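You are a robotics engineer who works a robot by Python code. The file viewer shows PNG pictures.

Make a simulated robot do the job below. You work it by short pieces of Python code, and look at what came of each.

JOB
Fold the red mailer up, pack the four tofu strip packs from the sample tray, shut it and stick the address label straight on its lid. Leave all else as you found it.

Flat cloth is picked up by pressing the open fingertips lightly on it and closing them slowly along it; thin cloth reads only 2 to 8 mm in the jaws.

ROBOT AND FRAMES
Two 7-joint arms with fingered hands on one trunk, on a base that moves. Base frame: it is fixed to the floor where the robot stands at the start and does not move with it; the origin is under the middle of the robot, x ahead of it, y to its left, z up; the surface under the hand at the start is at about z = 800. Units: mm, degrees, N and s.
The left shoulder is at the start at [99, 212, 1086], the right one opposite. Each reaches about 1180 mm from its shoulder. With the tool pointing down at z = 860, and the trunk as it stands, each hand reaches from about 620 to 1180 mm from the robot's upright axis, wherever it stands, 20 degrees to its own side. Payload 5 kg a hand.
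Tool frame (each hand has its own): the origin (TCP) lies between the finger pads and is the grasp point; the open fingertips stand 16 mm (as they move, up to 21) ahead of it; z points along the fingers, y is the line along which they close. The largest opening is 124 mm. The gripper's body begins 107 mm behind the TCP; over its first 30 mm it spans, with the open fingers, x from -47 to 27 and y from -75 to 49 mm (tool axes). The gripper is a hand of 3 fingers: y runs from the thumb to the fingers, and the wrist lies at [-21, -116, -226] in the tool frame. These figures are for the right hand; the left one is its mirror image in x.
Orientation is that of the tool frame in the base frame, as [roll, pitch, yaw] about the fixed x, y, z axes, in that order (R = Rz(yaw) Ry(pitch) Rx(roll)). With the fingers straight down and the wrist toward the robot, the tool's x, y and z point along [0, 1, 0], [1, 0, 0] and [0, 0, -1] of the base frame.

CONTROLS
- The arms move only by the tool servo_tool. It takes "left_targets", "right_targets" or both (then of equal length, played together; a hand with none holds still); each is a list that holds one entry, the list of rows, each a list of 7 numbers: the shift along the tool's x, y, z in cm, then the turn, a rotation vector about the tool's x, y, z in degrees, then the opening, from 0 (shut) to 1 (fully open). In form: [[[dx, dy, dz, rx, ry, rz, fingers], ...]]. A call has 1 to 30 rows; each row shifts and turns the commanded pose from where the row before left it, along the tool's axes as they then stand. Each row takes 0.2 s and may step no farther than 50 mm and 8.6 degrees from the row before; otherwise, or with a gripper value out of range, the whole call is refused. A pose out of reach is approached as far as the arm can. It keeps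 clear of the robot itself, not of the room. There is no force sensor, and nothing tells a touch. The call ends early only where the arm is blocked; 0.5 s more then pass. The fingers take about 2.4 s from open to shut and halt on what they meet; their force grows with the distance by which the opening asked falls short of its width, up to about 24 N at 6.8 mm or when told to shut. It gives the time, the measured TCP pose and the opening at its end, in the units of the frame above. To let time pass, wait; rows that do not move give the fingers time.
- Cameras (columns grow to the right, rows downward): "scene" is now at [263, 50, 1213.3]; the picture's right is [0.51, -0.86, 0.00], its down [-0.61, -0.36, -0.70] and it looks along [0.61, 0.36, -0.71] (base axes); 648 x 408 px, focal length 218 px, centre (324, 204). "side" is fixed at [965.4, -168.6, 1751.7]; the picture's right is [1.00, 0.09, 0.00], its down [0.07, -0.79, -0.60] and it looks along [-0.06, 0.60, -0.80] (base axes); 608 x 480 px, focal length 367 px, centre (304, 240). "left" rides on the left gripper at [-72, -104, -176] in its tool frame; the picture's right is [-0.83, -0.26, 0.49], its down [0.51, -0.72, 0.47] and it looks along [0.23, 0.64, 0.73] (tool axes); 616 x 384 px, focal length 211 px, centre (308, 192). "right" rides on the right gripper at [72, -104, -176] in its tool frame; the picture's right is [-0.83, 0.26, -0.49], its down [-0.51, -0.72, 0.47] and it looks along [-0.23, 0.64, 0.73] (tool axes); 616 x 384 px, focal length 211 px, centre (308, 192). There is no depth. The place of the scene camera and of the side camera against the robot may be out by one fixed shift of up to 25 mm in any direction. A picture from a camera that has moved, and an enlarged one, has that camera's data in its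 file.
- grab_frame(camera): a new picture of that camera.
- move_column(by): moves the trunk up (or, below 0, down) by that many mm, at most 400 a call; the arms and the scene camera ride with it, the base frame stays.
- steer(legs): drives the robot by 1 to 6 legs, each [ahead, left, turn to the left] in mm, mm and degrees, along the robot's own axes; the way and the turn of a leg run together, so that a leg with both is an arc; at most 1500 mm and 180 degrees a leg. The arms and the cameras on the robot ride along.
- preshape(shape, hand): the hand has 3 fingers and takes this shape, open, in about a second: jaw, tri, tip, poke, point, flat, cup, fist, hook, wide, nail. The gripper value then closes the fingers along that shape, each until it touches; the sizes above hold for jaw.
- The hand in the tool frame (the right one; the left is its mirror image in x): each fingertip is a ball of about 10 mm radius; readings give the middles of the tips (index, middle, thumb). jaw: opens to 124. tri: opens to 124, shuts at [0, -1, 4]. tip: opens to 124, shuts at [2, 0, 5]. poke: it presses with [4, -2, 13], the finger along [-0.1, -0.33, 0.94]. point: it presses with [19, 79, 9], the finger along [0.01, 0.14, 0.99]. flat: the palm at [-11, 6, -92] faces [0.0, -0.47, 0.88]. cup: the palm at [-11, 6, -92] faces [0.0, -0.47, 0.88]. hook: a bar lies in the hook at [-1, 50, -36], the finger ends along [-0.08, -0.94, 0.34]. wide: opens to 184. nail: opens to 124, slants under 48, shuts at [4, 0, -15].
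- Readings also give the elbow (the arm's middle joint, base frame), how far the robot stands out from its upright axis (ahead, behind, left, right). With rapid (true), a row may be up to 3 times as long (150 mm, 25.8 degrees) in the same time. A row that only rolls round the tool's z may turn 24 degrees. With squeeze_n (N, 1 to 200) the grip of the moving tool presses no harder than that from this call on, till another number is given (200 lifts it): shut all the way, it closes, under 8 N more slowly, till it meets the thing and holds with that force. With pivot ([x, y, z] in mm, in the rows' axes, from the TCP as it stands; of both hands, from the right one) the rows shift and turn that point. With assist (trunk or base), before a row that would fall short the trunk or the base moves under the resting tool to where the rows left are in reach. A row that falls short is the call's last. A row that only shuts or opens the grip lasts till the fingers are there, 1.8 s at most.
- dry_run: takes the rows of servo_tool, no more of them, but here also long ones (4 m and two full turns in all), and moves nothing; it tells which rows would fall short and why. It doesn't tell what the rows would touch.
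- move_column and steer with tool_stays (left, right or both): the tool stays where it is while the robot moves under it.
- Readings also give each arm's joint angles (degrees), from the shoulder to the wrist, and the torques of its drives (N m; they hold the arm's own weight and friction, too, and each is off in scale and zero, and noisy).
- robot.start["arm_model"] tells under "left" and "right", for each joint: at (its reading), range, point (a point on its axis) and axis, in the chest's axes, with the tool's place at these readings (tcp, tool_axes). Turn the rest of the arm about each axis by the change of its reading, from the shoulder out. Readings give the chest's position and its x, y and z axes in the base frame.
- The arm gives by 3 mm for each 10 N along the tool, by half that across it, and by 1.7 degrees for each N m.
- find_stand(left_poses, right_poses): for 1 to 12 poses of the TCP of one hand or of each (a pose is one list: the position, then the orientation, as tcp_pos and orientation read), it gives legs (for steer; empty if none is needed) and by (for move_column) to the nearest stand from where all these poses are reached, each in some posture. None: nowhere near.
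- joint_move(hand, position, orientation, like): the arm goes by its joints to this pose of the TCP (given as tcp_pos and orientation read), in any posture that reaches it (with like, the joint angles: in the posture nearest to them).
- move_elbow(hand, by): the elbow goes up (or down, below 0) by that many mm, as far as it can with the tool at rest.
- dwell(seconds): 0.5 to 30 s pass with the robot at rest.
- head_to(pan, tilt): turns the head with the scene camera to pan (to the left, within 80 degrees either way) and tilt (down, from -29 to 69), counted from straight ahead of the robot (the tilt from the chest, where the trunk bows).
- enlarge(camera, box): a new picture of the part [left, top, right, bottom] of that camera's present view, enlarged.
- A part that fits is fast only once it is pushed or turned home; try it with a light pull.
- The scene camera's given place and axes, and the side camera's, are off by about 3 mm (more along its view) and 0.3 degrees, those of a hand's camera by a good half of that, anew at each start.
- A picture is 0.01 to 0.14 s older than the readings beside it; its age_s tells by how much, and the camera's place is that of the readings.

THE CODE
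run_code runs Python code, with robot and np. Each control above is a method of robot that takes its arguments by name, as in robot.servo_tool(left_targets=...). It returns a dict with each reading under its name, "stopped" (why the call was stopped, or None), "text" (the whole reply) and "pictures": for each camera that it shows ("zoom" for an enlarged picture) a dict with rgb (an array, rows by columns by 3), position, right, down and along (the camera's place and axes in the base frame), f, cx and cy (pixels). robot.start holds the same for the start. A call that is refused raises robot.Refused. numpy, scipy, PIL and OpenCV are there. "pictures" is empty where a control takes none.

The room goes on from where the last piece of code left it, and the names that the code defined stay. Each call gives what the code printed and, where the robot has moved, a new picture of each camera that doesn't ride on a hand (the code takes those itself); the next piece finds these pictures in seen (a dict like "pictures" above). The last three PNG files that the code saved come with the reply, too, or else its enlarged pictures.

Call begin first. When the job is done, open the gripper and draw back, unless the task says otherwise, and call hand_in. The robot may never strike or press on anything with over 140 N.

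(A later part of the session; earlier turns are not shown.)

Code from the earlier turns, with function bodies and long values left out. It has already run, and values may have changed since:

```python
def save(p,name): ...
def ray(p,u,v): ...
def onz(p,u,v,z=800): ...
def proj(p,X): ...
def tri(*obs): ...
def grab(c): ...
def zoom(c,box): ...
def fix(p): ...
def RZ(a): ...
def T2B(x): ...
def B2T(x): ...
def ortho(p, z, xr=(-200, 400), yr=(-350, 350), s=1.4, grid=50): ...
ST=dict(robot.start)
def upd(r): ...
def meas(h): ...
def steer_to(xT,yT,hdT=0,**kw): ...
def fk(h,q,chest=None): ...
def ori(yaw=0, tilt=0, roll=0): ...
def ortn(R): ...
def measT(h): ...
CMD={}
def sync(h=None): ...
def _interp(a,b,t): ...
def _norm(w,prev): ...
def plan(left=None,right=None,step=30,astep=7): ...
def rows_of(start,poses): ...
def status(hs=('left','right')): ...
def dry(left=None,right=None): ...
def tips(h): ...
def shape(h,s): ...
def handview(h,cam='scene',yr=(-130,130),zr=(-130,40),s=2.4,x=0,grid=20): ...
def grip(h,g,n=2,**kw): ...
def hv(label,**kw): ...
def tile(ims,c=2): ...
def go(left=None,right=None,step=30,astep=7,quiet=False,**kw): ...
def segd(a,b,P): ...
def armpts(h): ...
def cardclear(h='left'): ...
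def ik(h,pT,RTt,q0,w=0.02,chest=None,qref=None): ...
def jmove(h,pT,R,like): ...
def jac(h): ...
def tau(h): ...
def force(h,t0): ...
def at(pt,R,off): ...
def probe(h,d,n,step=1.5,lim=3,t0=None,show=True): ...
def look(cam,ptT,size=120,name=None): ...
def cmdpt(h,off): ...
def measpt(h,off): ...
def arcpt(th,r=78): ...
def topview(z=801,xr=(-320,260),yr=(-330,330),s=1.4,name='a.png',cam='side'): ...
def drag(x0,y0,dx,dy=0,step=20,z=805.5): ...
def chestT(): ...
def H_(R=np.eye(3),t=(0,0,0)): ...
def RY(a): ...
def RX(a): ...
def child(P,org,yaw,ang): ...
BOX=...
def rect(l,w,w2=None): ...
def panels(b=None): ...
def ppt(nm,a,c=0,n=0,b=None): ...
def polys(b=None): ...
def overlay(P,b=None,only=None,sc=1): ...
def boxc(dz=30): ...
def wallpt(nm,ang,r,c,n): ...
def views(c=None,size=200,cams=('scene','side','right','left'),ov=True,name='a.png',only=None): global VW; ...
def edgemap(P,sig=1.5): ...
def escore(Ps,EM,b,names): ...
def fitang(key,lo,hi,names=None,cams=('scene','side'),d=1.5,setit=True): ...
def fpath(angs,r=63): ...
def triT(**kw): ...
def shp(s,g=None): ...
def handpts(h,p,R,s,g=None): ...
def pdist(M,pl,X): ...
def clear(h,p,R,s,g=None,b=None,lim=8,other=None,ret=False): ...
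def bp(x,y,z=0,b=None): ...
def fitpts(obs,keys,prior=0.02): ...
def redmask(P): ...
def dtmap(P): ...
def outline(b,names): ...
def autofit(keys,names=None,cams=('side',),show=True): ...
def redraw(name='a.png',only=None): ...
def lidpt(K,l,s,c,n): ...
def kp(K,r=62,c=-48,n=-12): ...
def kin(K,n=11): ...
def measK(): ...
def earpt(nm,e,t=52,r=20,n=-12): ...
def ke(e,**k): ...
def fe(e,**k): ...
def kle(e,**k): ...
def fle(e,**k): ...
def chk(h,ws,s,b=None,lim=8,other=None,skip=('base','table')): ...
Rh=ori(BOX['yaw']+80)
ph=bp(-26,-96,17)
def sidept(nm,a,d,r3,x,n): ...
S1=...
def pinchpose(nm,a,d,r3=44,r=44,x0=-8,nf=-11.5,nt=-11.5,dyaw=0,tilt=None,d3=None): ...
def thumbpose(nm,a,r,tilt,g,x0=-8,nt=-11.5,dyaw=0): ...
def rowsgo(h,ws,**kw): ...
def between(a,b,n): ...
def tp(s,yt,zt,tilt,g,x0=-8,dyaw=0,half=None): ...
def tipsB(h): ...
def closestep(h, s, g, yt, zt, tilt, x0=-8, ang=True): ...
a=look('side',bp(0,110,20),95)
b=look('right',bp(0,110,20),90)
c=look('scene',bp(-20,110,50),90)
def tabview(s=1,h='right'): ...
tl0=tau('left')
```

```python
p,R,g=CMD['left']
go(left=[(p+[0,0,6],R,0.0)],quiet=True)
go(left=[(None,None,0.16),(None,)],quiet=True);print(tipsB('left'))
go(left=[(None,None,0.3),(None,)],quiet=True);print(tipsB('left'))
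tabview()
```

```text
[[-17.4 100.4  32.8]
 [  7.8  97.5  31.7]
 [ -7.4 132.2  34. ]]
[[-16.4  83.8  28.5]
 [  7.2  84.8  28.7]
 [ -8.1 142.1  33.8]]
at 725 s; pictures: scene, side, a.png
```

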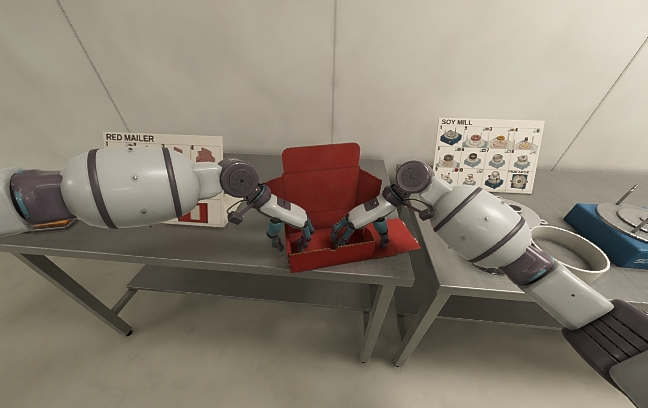

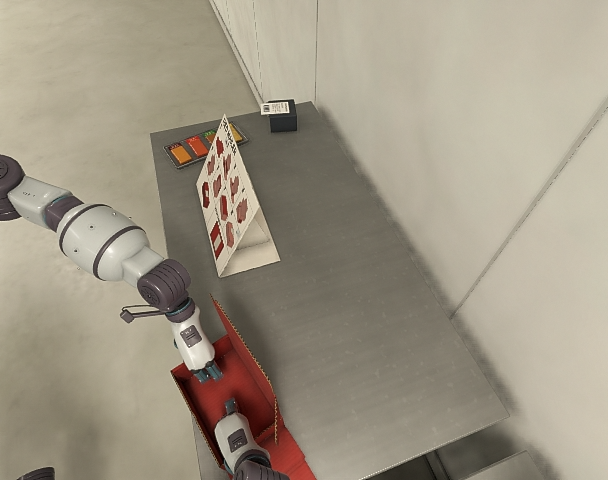

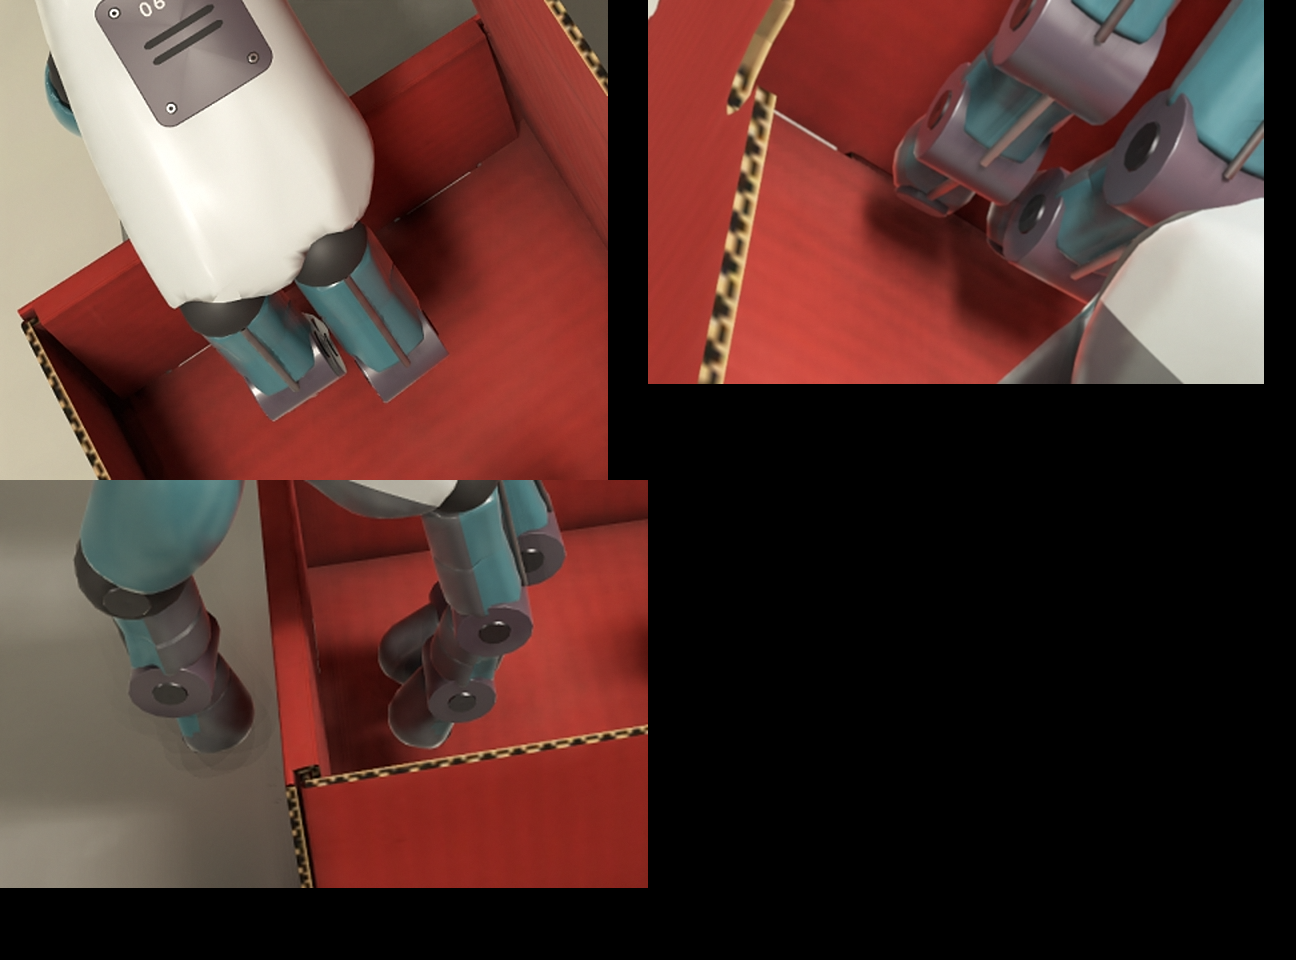

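```python
BOX.update(L=90,L2=90,L3=90,FL=90,KL=90)
wr=[(ph+[0,0,20],Rh),(ph+[-8,0,110],Rh),(ph+[-60,-140,170],Rh),([-290,-330,1000],ori(70))]
chk('right',wr,'jaw',lim=12)
go(right=wr,step=20,quiet=True)
Rp=ori(BOX['yaw']-90);pw=bp(-8,118,42)
go(left=[(pw,Rp,0.3)],quiet=True);grip('left',0.0,3);print(ST['left_gripper_width'])
b2={**BOX,'x':-158,'y':55,'yaw':-22}
ws=[]
for t in np.linspace(0,1,7)[1:]:
    b={**BOX,**{k:BOX[k]+(b2[k]-BOX[k])*t for k in('x','y','yaw')}};ws.append((bp(-8,118,42.5,b),ori(b['yaw']-90)))
dry(left=ws)
```

```text
chk right {'base': (-10.3, 'i3', 0.03), 'R': (-10.3, 't3', 0.03), 'table': (-10.5, 'i3', 0.03)}
4.5
every row is in reach
left fingertips at the last pose, as now bent (base frame): [[717.0, 195.0, 839.0], [740.0, 197.0, 840.0], [721.0, 220.0, 841.0]]
at 736 s; pictures: scene, side
```

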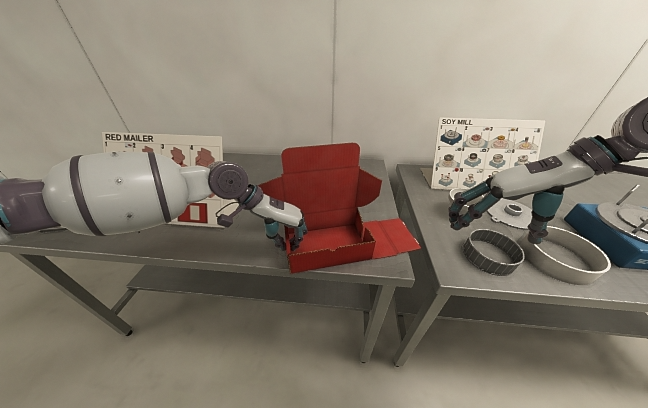

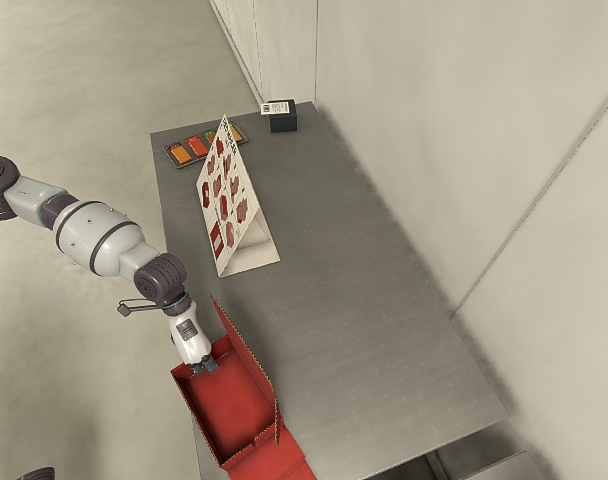

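```python
go(left=ws,step=6,astep=2.5);cardclear()
grip('left',0.3,2)
BOX.update(x=-158,y=55,yaw=-22)
go(left=[(bp(-20,118,130),)],step=20,quiet=True);cardclear()
views([-170,0,860],300,cams=('scene','side'),ov=True)
NM=['F','FR','KR','R','R3','DL','DR','tuck']
autofit(['x','y','yaw'],NM,cams=('side','scene'));autofit(['F','K','FR','KR','DR','lid'],NM,cams=('side','scene'));redraw()
```

```text
left tcp [-122.6  166.3  843.4] err [-1.3 -1.1 -0.1] rot err [ 0.1 -0.3 -0.3] w 3.4 q [113  41 -92  80 122 -74 -82]
card clearance: upper 403 fore 63 hand 98 cam 154 elbow [-423.6  510.5 1130.8] wrist [ -59.8  265.2 1069.6]
card clearance: upper 432 fore 108 hand 141 cam 204 elbow [-434.6  526.4 1167.7] wrist [ -73.5  270.1 1155.5]
{'x': -145.2, 'y': 52.4, 'yaw': -17.4} inliers 0.55
{'F': 89.9, 'K': 90.3, 'FR': 89.2, 'KR': 96.6, 'DR': 36.6, 'lid': 0.5} inliers 0.59
at 744 s; pictures: scene, side, a.png
```

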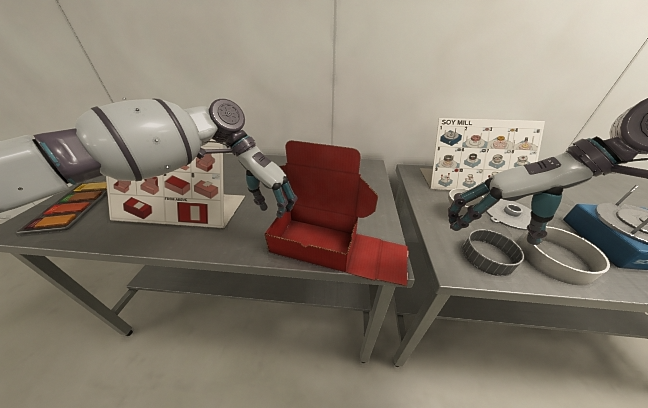

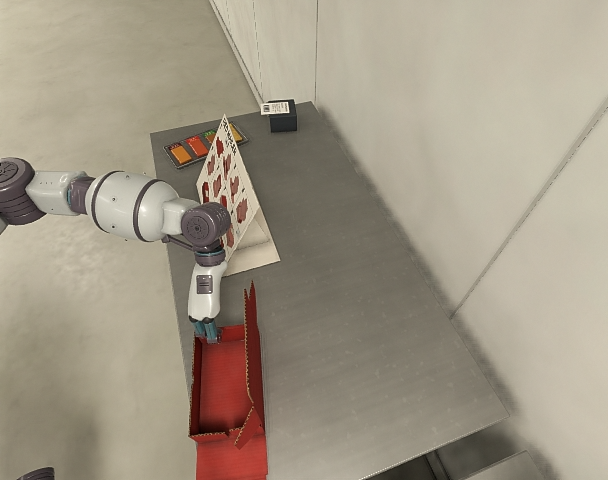

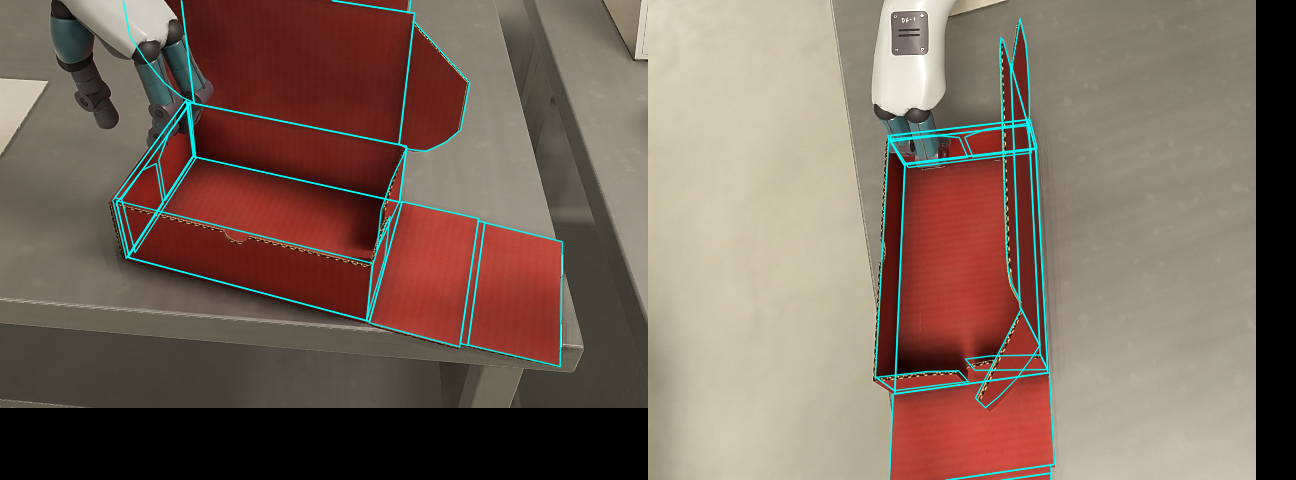

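```python
Rp=ori(BOX['yaw']-90);pw=bp(-8,118,42)
go(left=[(bp(-12,118,125),Rp,0.3),(pw,Rp,0.3)],step=15,quiet=True);grip('left',0.0,3)
b={**BOX,'x':-172,'y':55,'yaw':-23}
go(left=[(bp(-8,118,42.5,b),ori(b['yaw']-90))],step=4,astep=1.5)
grip('left',0.3,2)
BOX.update(x=-168,y=55,yaw=-21)
go(left=[(bp(-20,118,135),)],step=20,quiet=True)
views([-190,0,860],300,cams=('scene','side'),ov=True)
autofit(['x','y','yaw'],NM,cams=('side','scene'));autofit(['F','K','FR','KR','DR','lid'],NM,cams=('side','scene'));redraw()
print(ppt('R3',75,-71),ppt('R3',75,71))
```

```text
left tcp [-133.8  166.5  844.5] err [-0.6 -0.2  1. ] rot err [-0.1 -0.1  0.1] w 3.8 q [114  42 -92  82 122 -74 -81]
{'x': -170.2, 'y': 58.0, 'yaw': -22.6} inliers 0.54
{'F': 90.5, 'K': 89.7, 'FR': 95.3, 'KR': 96.7, 'DR': 35.4, 'lid': 1.4} inliers 0.49
[-343.4 -173.2  801. ] [-212.3 -227.8  801. ]
at 752 s; pictures: scene, side, a.png
```

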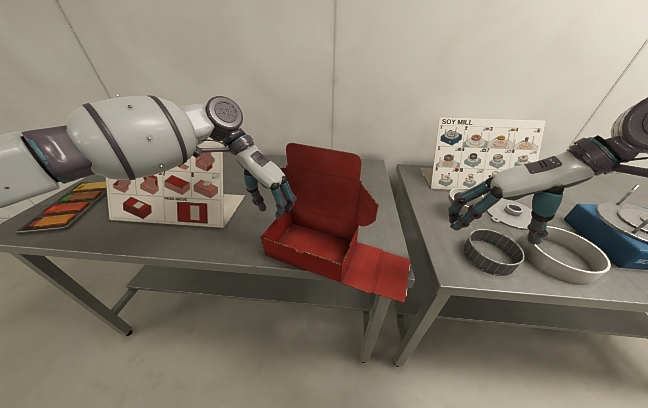

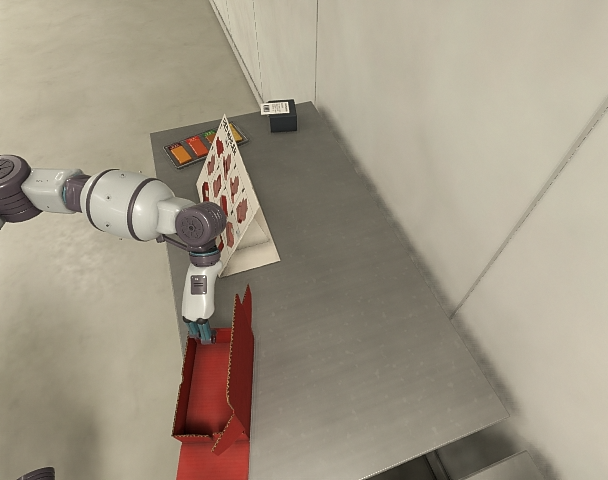

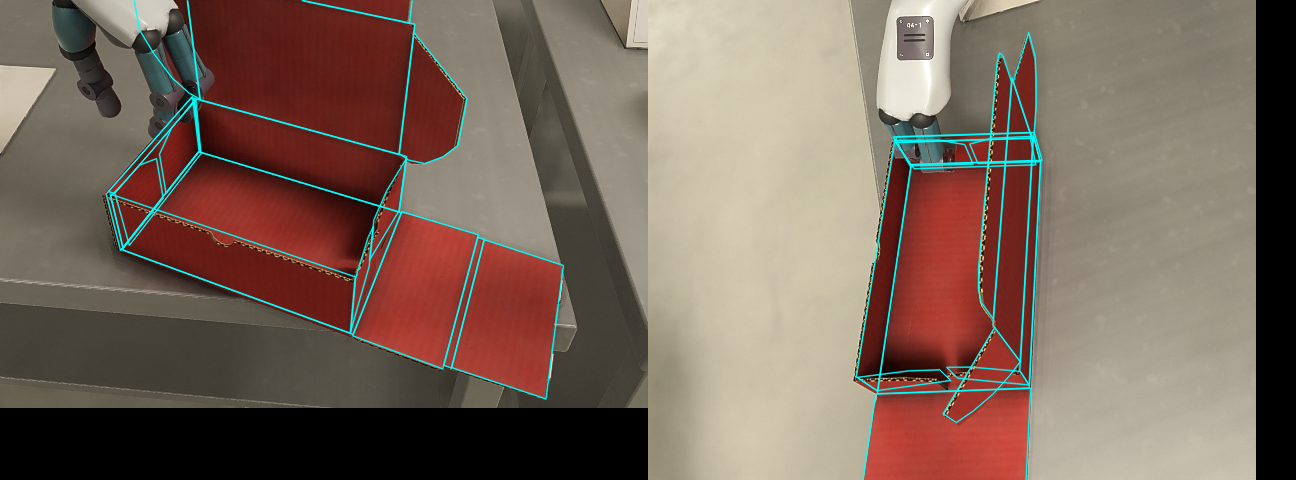

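```python
BOX.update(F=89.5,K=90,FR=90,KR=94,lid=1)
M=panels()['base'][0];res=[]
for ry in (-20,-35,-50,-65,-80):
  for g in (0.3,0.4,0.5,0.6):
    for x0 in (-20,-10,0):
      for y0 in (45,55,65):
        R=ori(BOX['yaw']+ry);p=bp(x0,y0,17)
        c=clear('left',p,R,'jaw',g,lim=30);c={k:v for k,v in c.items() if k not in('base','table')}
        X,r,_=handpts('left',p,R,'jaw',g);Lc=(X-M[:3,3])@M[:3,:3];ymin=(Lc[:,1]-r)[Lc[:,2]<150].min()
        m=min([v[0] for v in c.values()]+[30])
        if m>5 and ymin>-8: res.append((g,round(m,1),round(ymin),ry,x0,y0))
res.sort(reverse=True);print(res[:14])
```

```text
[(0.3, 11.5, -7, -50, 0, 45), (0.3, 11.5, -7, -50, -10, 45), (0.3, 7.5, 10, -35, -10, 55), (0.3, 7.5, 0, -35, -10, 45), (0.3, 6.2, -7, -50, -20, 45), (0.3, 5.7, 10, -35, 0, 55), (0.3, 5.7, 0, -35, 0, 45)]
at 752 s; pictures: none, as the robot has not moved
```

```python
Rh=ori(BOX['yaw']-82);ph=bp(-15,12,17)
print(clear('left',ph,Rh,'jaw',0.85,lim=20))
wl=[(bp(-20,60,135),Rh,0.85),(bp(-15,12,125),Rh,0.85),(ph+[0,0,8],Rh,0.85)]
chk('left',wl,'jaw',lim=12)
go(left=wl,step=20,quiet=True)
tl0=tau('left');probe('left',[0,0,-1],16,4,28,tl0,show=False);print(force('left',tl0),CMD['left'][0],measT('left')[0]);cardclear()
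LH=('left',ph,Rh,'jaw',0.85)
shape('right','point');grip('right',1.0,2);RPT=np.array(ST['right_fingertips'][0])
Re=ori(BOX['yaw']+20,28)
def dr(e,n=11.5): return (at(ppt('DR',50,92,n,{**BOX,'DR':e}),Re,RPT),Re)
for e in (35,10,-12): print(e,clear('right',*dr(e),'point',None,{**BOX,'DR':e},lim=15,other=LH))
wr=[(dr(35,60)[0]+[-30,-60,0],Re),dr(40,40),dr(35,16)]
chk('right',wr,'point',lim=12,other=LH)
dry(right=wr+[dr(-12)])
```

```text
{'base': (0.4, 'i3'), 'table': (2.2, 'i3')}
chk left {}
[  1.3  -2.  -34.3] [-179.4   74.8  798. ] [-180.8   73.7  818. ]
card clearance: upper 400 fore 153 hand 190 cam 244 elbow [-426.6  506.4 1120.6] wrist [-133.8  183.4 1042.1]
35 {'DR': (-0.6, 'i3')}
10 {'DR': (-2.0, 'i3')}
-12 {'DR': (-2.8, 'i3')}
chk right {'DR': (3.6, 'i3', 1.0)}
right hand would fall short: row 1, 2, 3 (row 1: joint 4 at its end (1 is at the shoulder); short by 88.0 mm and 31.0 degrees; another posture of the arm reaches the last pose; with assist the robot looks for a place from which the rows are in reach)
right fingertips at the last pose, as now bent (base frame): [[825.0, -64.0, 973.0], [746.0, -141.0, 1000.0], [781.0, -81.0, 989.0]]
at 762 s; pictures: scene, side
```

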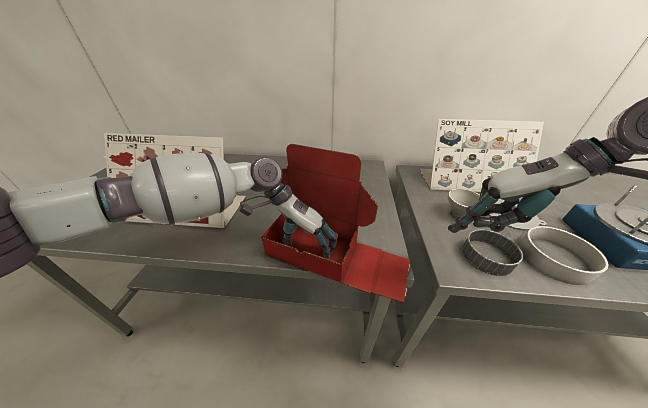

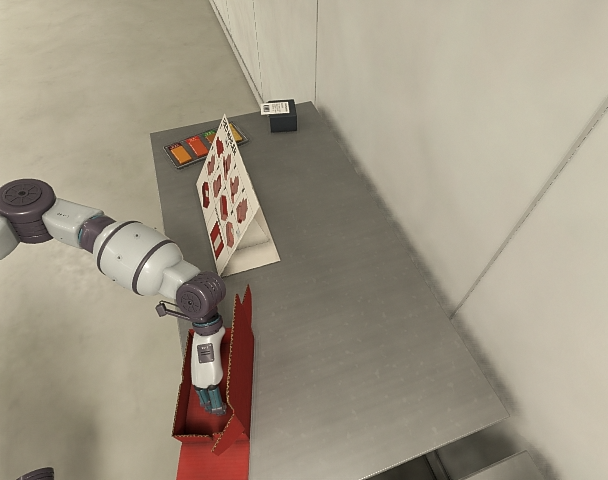

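```python
Re=ori(BOX['yaw']+48,18)
def dr(e,n=11.5): return (at(ppt('DR',54,95,n,{**BOX,'DR':e}),Re,RPT),Re)
for e in (35,10,-12): print(e,clear('right',*dr(e),'point',None,{**BOX,'DR':e},lim=15,other=LH))
wr=[(at(bp(-25,-190,200),Re,RPT),Re),(at(bp(0,-135,180),Re,RPT),Re),dr(35,22)]
chk('right',wr,'point',lim=12,other=LH)
dry(right=wr+[dr(-12)])
```

```text
35 {'DR': (-2.0, 'i2')}
10 {'DR': (-1.7, 'i2')}
-12 {'DR': (-2.4, 'i3')}
chk right {'DR': (8.1, 'i2', 1.0)}
right hand would fall short: row 1, 2 (row 1: joint 4 at its end (1 is at the shoulder); short by 24.0 mm and 6.0 degrees; another posture of the arm reaches the last pose; with assist the robot looks for a place from which the rows are in reach)
right fingertips at the last pose, as now bent (base frame): [[827.0, -68.0, 976.0], [796.0, -168.0, 1021.0], [797.0, -102.0, 1000.0]]
at 762 s; pictures: scene, side
```

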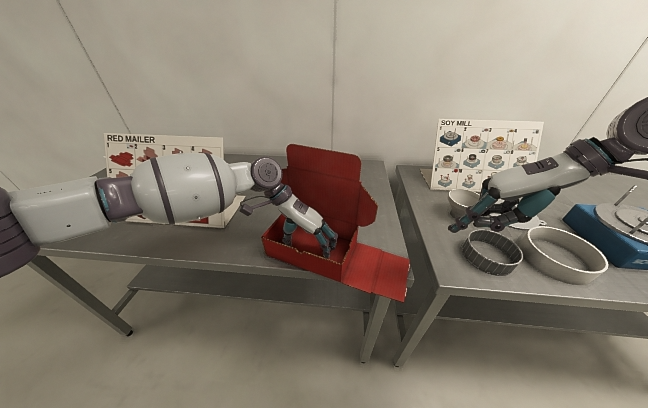

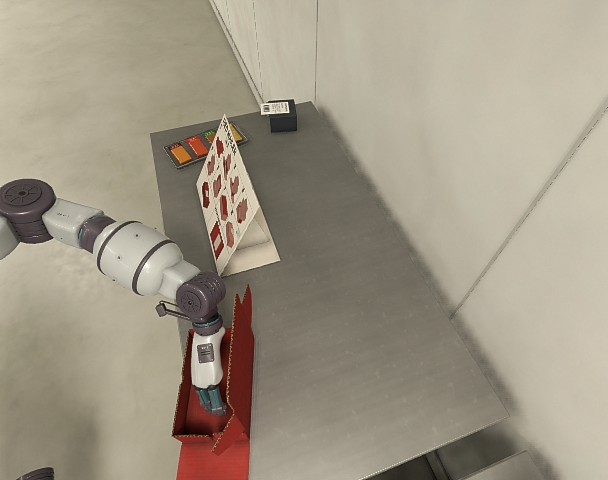

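```python
go(left=[(ph+[0,0,14],Rh)],step=10,quiet=True)
steer_to(-905,185,-11,tool_stays='both');sync();status();cardclear()
upd(robot.head_to(pan=0,tilt=38))
chk('right',wr,'point',lim=12,other=LH)
dry(right=wr+[dr(-12)])
```

```text
stand [-902.3  180.8    0. ] -11.100000000000001 None
left tcp [-180.8   74.9  830.8] err [0. 0. 0.] rot err [0. 0. 0.] w 105.4 q [114  38 -97  92 113 -53 -51]
right tcp [-291.2 -329.7 1000.2] err [0. 0. 0.] rot err [0. 0. 0.] w 0.3 q [ 82  57 -29  93 101 -96 -52]
card clearance: upper 339 fore 147 hand 195 cam 249 elbow [-340.9  561.4 1137.9] wrist [-131.4  179.9 1054.9]
chk right {'DR': (8.1, 'i2', 1.0)}
every row is in reach
right fingertips at the last pose, as now bent (base frame): [[828.0, -66.0, 976.0], [798.0, -166.0, 1020.0], [799.0, -99.0, 999.0]]
at 771 s; pictures: scene, side
```

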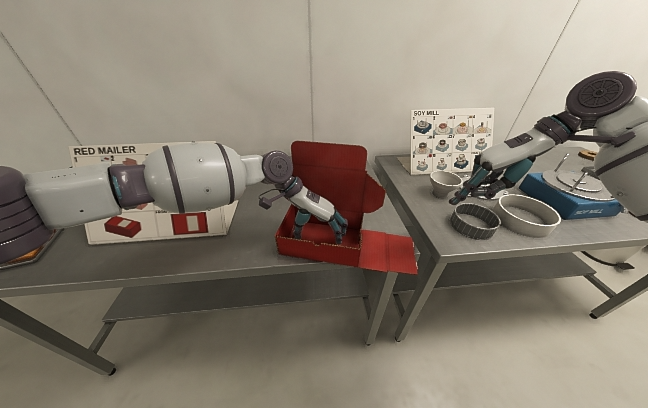

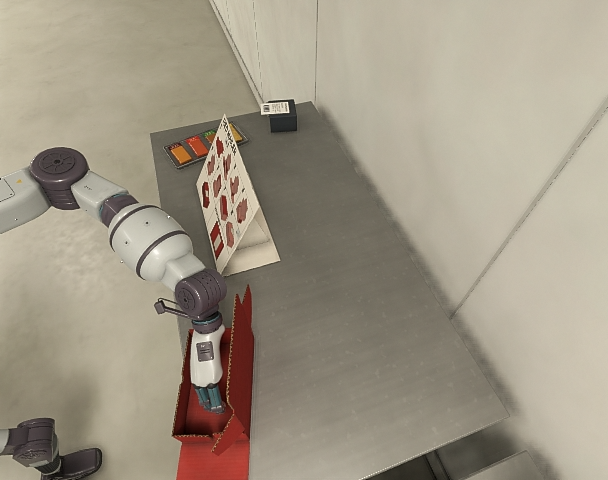

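```python
go(left=[(ph+[0,0,6],Rh)],quiet=True);tl0=tau('left');probe('left',[0,0,-1],16,4,28,tl0,show=False);print(force('left',tl0))
go(right=wr,step=20)
go(right=[dr(e) for e in (30,20,10,0,-10,-20)],step=5)
views([-150,-50,950],200,cams=('scene','side'),ov=True,name='b.png')
go(right=[dr(10,30),wr[1]],step=10,quiet=True)
BOX['DR']=0
views([-150,-30,920],260,cams=('scene','side','right'),ov=True);autofit(['DR','lid','K'],['DL','DR','tuck','KR'],cams=('side','scene'));redraw()
```

```text
[  0.8  -2.5 -31.9]
right tcp [-256.5 -127.3  956. ] err [0.3 0.8 1.8] rot err [ 0.  -0.  -0.2] w 0.3 q [ 65  54 -29 124  59 -60  13]
right tcp [-213.8 -169.7  958.5] err [-0.5  1.5  3.3] rot err [ 0.  -0.3  0. ] w 0.3 q [ 68  54 -29 116  64 -59   5]
{'DR': 21.1, 'lid': -0.7, 'K': 83.8} inliers 0.58
at 785 s; pictures: scene, side, b.png, a.png
```

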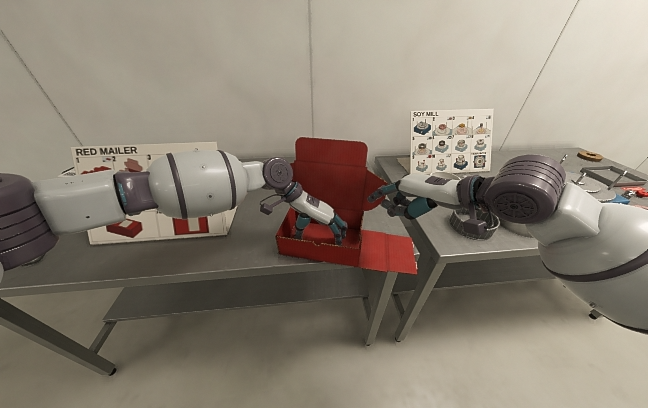

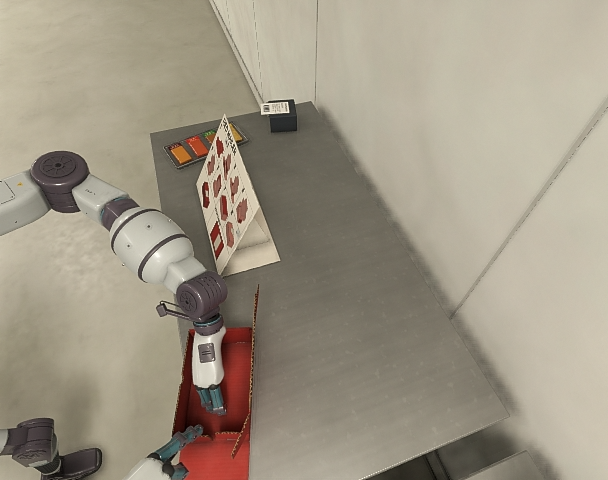

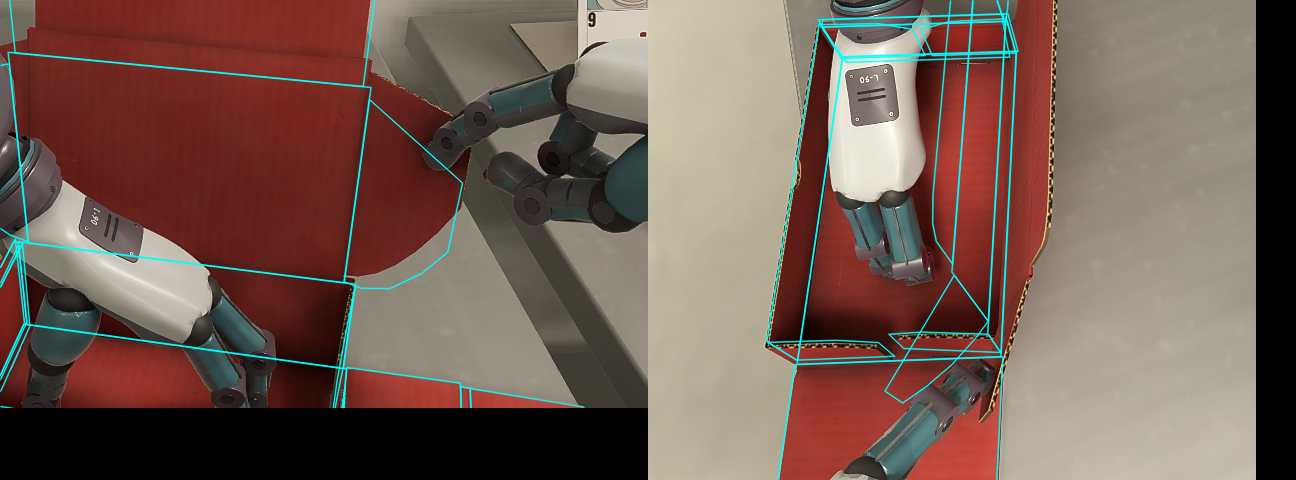

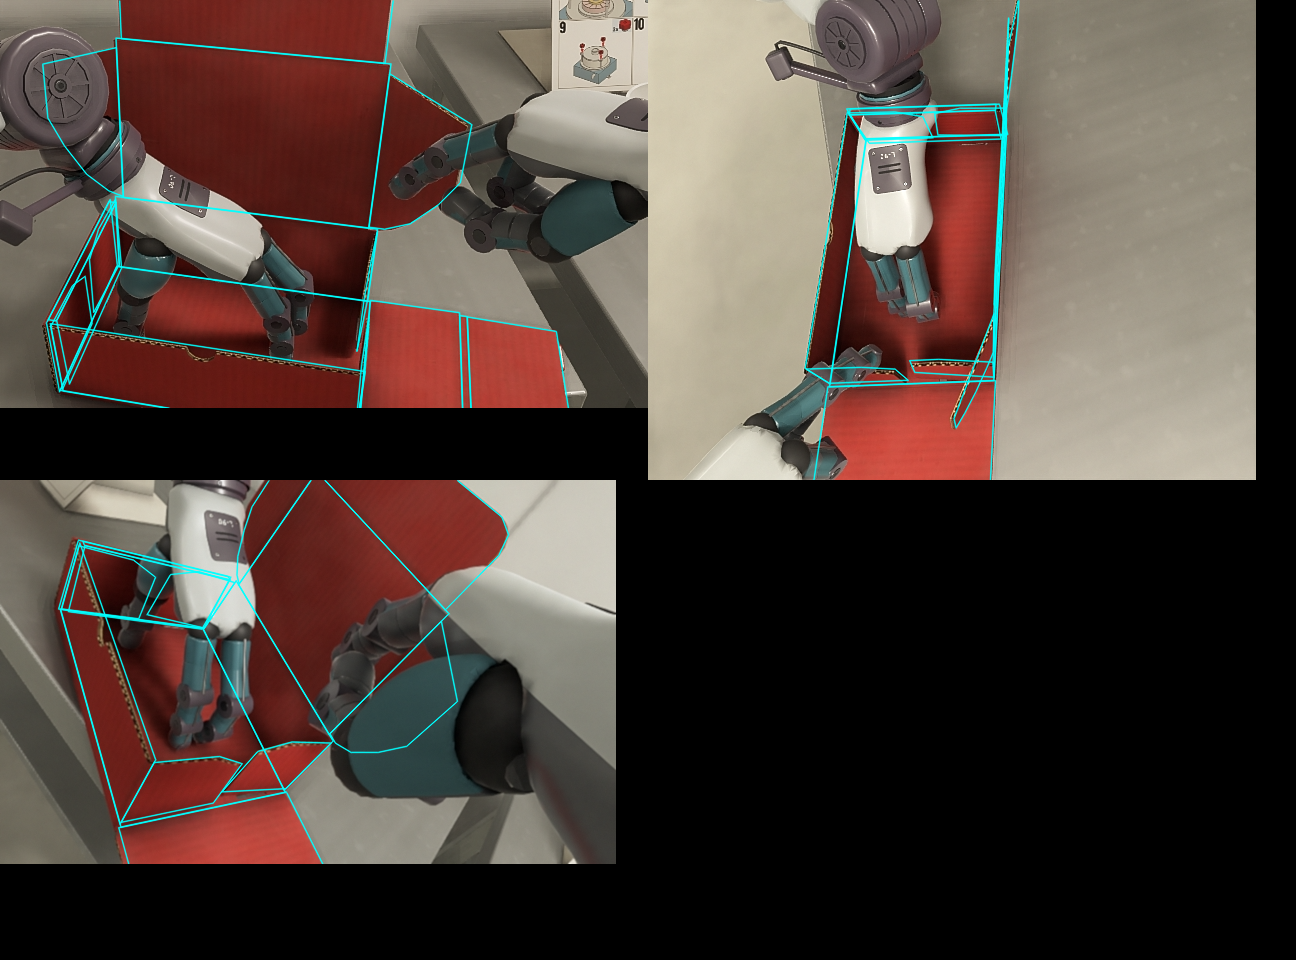

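```python
def dr2(l,e,n=11.5): return (at(ppt('DR',52,92,n,{**BOX,'DR':e,'lid':l,'K':84}),Re,RPT),Re)
go(right=[dr2(0,21,20),dr2(-6,18),dr2(-12,10),dr2(-18,0),dr2(-24,-8),dr2(-30,-16)],step=6)
BOX.update(lid=-28,DR=-12)
views([-100,-50,950],240,cams=('scene','side'),ov=True);autofit(['DR','lid','K'],['DL','DR','tuck','KR'],cams=('side','scene'));redraw('b.png')
go(right=[dr2(-15,-5),dr2(0,5,30),wr[1]],step=10,quiet=True)
BOX.update(DR=0,lid=-5)
views([-150,-30,920],260,cams=('scene','side'),ov=True);autofit(['DR','lid','K'],['DL','DR','tuck','KR'],cams=('side','scene'));redraw()
```

```text
right tcp [-157.9 -192.   936. ] err [0.5 0.3 3.8] rot err [ 0.2 -0.4 -0. ] w 119.1 q [ 70  49 -30 106  65 -57  -2]
{'DR': -42.9, 'lid': -18.1, 'K': 85.6} inliers 0.52
{'DR': -1.6, 'lid': -0.9, 'K': 82.8} inliers 0.43
at 795 s; pictures: scene, side, b.png, a.png
```

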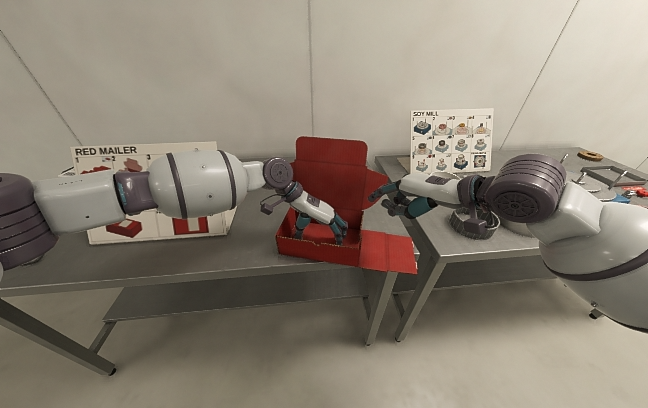

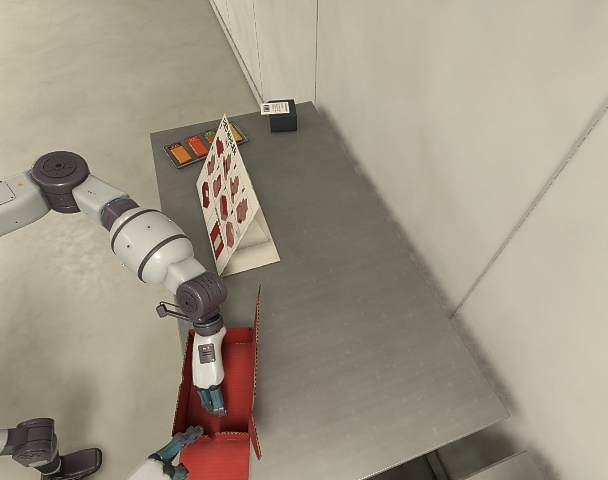

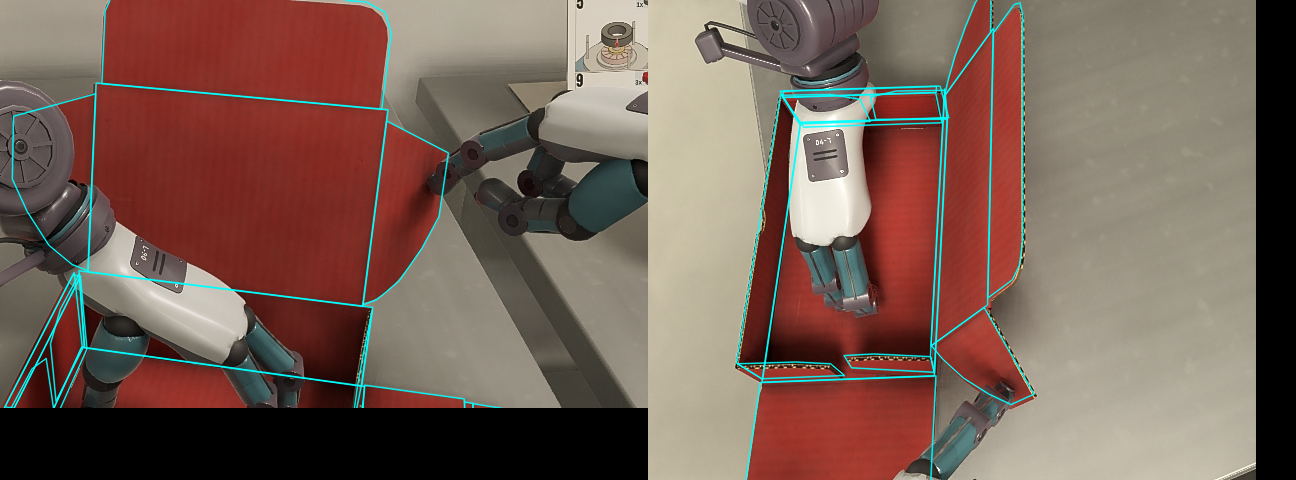

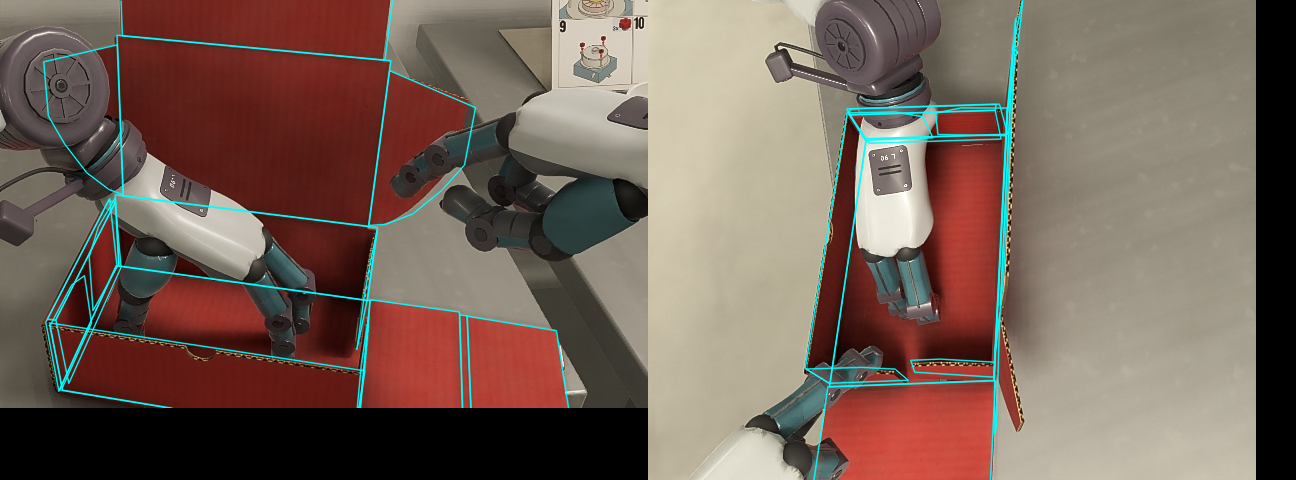

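```python
fitang('DR',-40,20,d=1)
Re2=ori(BOX['yaw']+120,20)
def kb(K,n=-12): return (at(wallpt('K',K,50,-92,n),Re2,RPT),Re2)
for K in (83,92): print(clear('right',*kb(K),'point',None,{**BOX,'K':K},lim=20,other=LH))
Rm=ori(BOX['yaw']+90,20)
wr2=[(at(bp(-10,-230,170),ori(BOX['yaw']+65,18),RPT),ori(BOX['yaw']+65,18)),(at(bp(90,-240,100),Rm,RPT),Rm),(at(bp(135,-190,55),Re2,RPT),Re2),kb(83,-30)]
chk('right',wr2,'point',lim=12,other=LH)
dry(right=wr2+[kb(92)])
```

```text
DR = -16.0 score ratio 2.51
{'K': (-3.0, 'i3'), 'KR': (11.3, 'i2'), 'lid': (1.4, 'i2'), 'DR': (5.7, 'i2')}
{'K': (-2.2, 'i3'), 'KR': (14.2, 'i2'), 'lid': (4.6, 'i2'), 'DR': (9.6, 'i2')}
chk right {}
every row is in reach
right fingertips at the last pose, as now bent (base frame): [[830.0, 12.0, 859.0], [919.0, -53.0, 894.0], [856.0, -31.0, 875.0]]
at 795 s; pictures: scene, side
```

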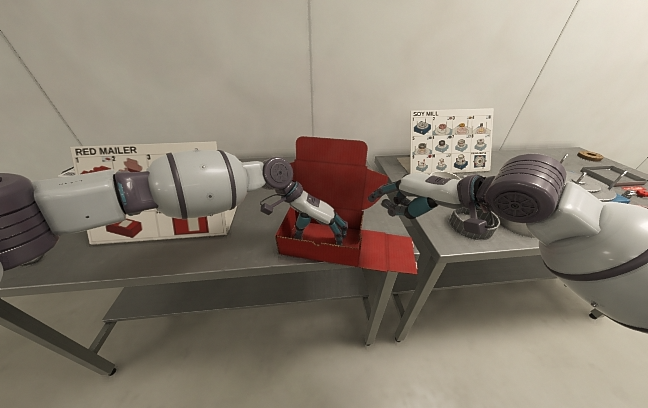

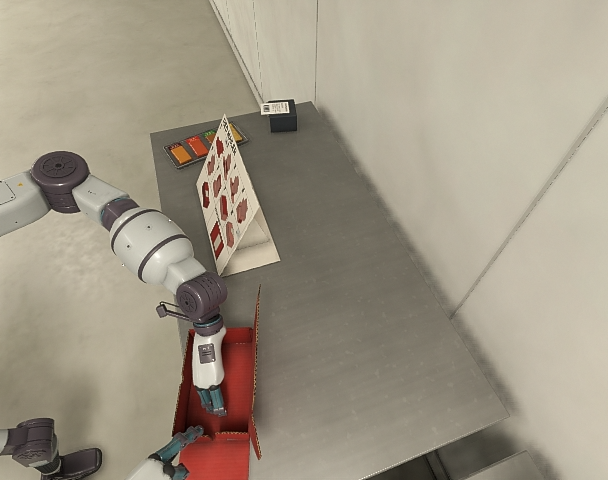

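```python
status()
print(BOX)
print(S1)
print(wr2)
```

```text
left tcp [-180.1   70.3  817.2] err [-0.6 -4.6 17.2] rot err [-1.2 -0.4  0.4] w 105.8 q [113  38 -96  91 113 -51 -52]
right tcp [-279.2 -111.8  963.5] err [-1.4  0.9  1.4] rot err [ 0.1 -0.2 -0.1] w 0.1 q [ 64  55 -28 128  57 -62  17]
{'x': -170.2, 'y': 58.0, 'yaw': -22.6, 'z': 801.0, 'F': 89.5, 'K': 82.8, 'FL': 90, 'FR': 90, 'KL': 90, 'KR': 94, 'L': 90, 'R': 0, 'L2': 90, 'R2': 0, 'L3': 90, 'R3': 0, 'lid': -0.9, 'DL': -6.4, 'DR': -16.0, 'tuck': 0, 'pitch': 0, 'roll': 0}
[(0, 0, -45, -55, 10), (6, 4, -45, -55, 10), (14, 9, -45, -55, 10), (25, 12, -42, -58, 10), (40, 13, -38, -62, 10), (55, 13, -30, -66, 10), (70, 13, -20, -70, 8), (82, 14, -8, -73, 6), (91, 16, 0, -75, 4), (91, 26, 5, -76, 0), (91, 36, 8, -77, -4), (91, 46, 10, -78, -8), (91, 54, 10, -78, -12), (91, 61, 10, -78, -16)]
[(array([-307.6, -210.8,  952.1]), array([[-0.7,  0.7,  0.2],
       [ 0.7,  0.6,  0.2],
       [ 0. ,  0.3, -1. ]])), (array([-189.7, -269. ,  879.7]), array([[-0.9,  0.4,  0.1],
       [ 0.4,  0.9,  0.3],
       [ 0. ,  0.3, -0.9]])), (array([ -92.1, -235.8,  834.7]), array([[-1. , -0.1, -0. ],
       [-0.1,  0.9,  0.3],
       [ 0. ,  0.3, -0.9]])), (array([ -75.8, -136.5,  825.7]), array([[-1. , -0.1, -0. ],
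       [-0.1,  0.9,  0.3],
       [ 0. ,  0.3, -0.9]]))]
at 795 s; pictures: none, as the robot has not moved
```

```python
go(right=wr2,step=20)
go(right=[kb(83),kb(88),kb(92)],step=3)
views(size=230)
fitang('K',78,100,['K'])
```

```text
right tcp [ -75.6 -137.3  830. ] err [ 0.2 -0.8  4.3] rot err [-0.1 -0.3 -0.3] w 0.1 q [  96   19  -41   36  101 -101  -96]
right tcp [ -97.8 -126.2  830.4] err [1.6 0.5 0.3] rot err [ 0.  -0.3 -0.5] w 118.9 q [  91   22  -39   47  102 -100  -90]
K = 82.5 score ratio 1.58
at 804 s; pictures: scene, side, a.png
```

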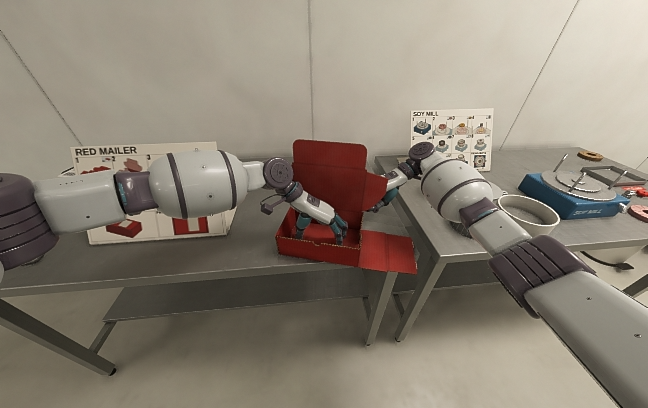

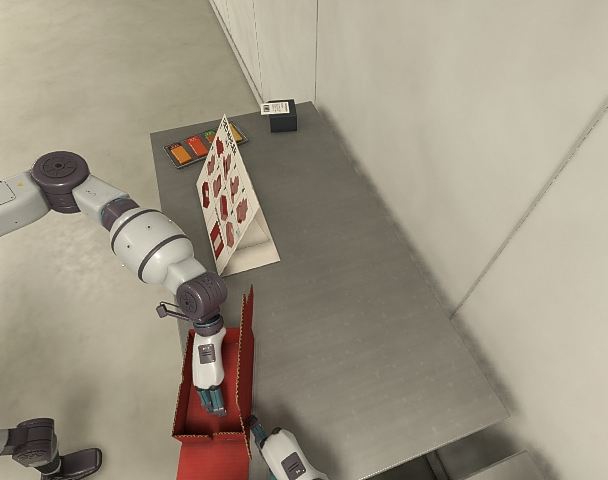

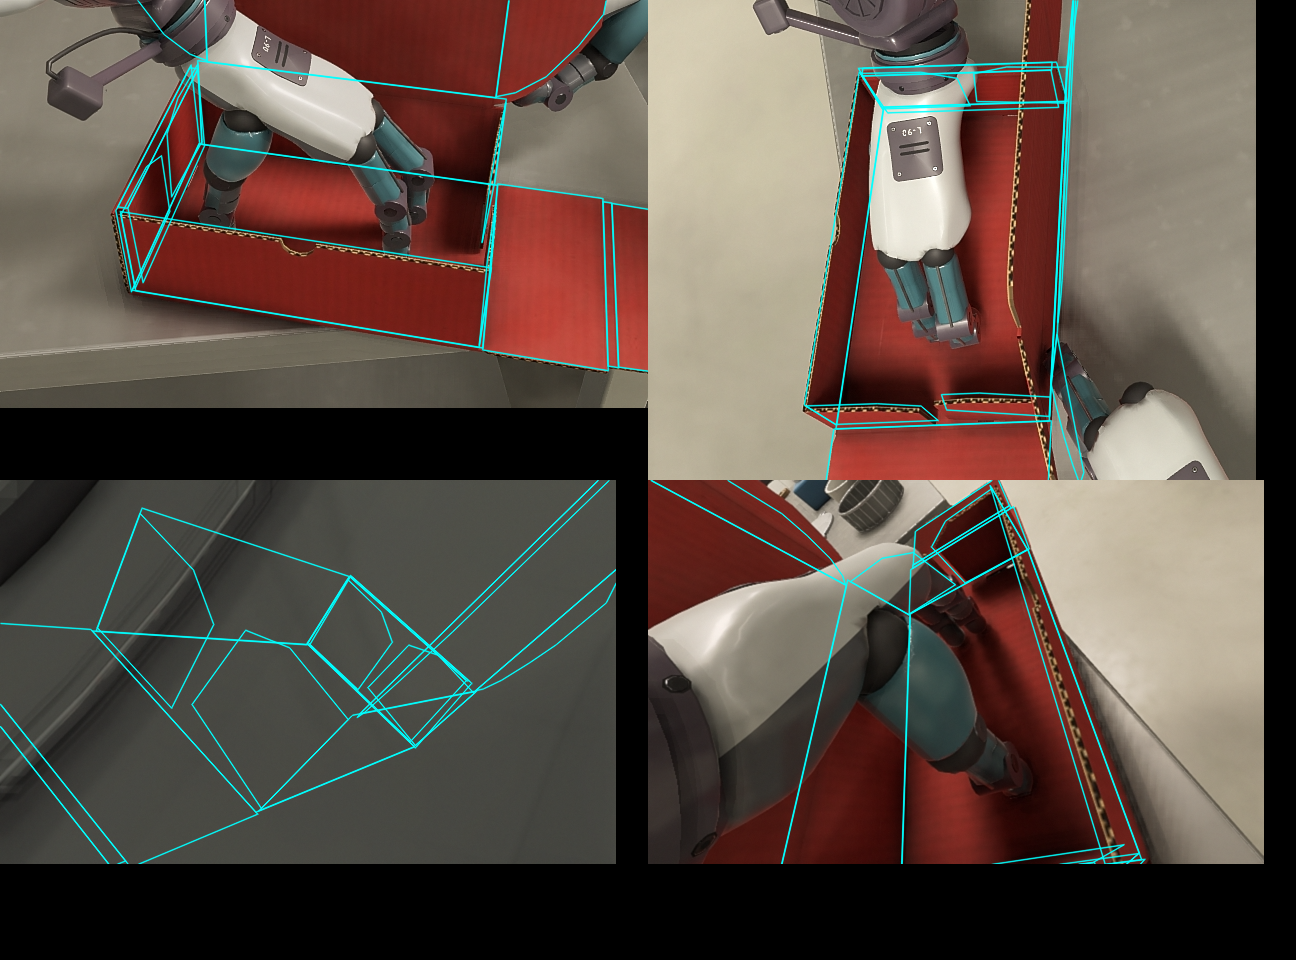

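```python
print(tipsB('right'), CMD['right'][2])
VW={k:look(k,bp(40,0,120),330) for k in ('scene','side')}
best=[]
Ps=[VW[c] for c in ('scene','side')];EM=[edgemap(P,2) for P in Ps]
for K in np.arange(82,98,1.):
    for l in np.arange(-8,10,1.):
        best.append((escore(Ps,EM,{**BOX,'K':K,'lid':l},['K','lid','tuck','KR']),K,l))
best.sort(reverse=True);print(best[:5])
BOX['K'],BOX['lid']=best[0][1:]
save(tile([overlay(VW[k]) for k in ('scene','side')]),'a.png')
```

```text
[[  86.9  -88.3   55.5]
 [ 165.5 -164.1   91. ]
 [ 106.  -133.1   71.9]] 1.0
[(np.float64(43129.30501278855), np.float64(84.0), np.float64(8.0)), (np.float64(42963.018174745004), np.float64(83.0), np.float64(9.0)), (np.float64(42767.98717008177), np.float64(82.0), np.float64(8.0)), (np.float64(42261.566395809095), np.float64(94.0), np.float64(-8.0)), (np.float64(41889.29328573518), np.float64(85.0), np.float64(7.0))]
at 804 s; pictures: a.png
```

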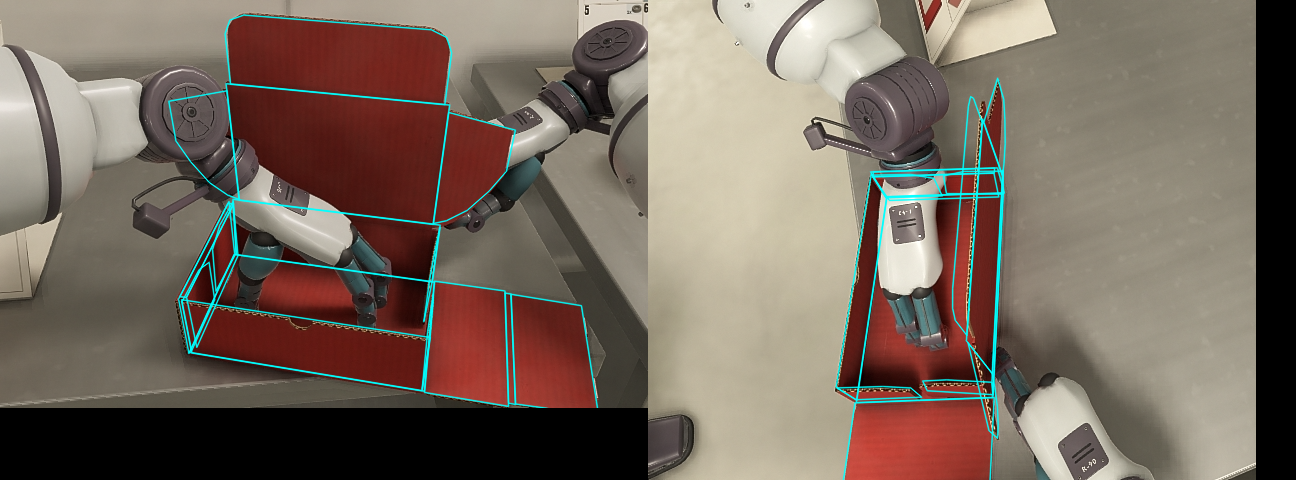

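```python
BOX['K'],BOX['lid']=90,0
go(right=[kb(80)],step=5)
views(bp(40,-60,60),150,cams=('scene','side'))
Ps=[VW[c] for c in ('scene','side')];EM=[edgemap(P,2) for P in Ps]
for K in np.arange(80,96,2.):
    print(K,round(escore(Ps,EM,{**BOX,'K':K,'lid':0},['K','lid','KR'])))
```

```text
right tcp [ -91.1 -130.1  828.5] err [-1.1  0.4  1.7] rot err [ 0.  -0.3 -0.2] w 0.3 q [  92   21  -40   43  101 -100  -93]
80.0 10123
82.0 16734
84.0 10479
86.0 10141
88.0 11001
90.0 14870
92.0 13369
94.0 13998
at 805 s; pictures: scene, side, a.png
```

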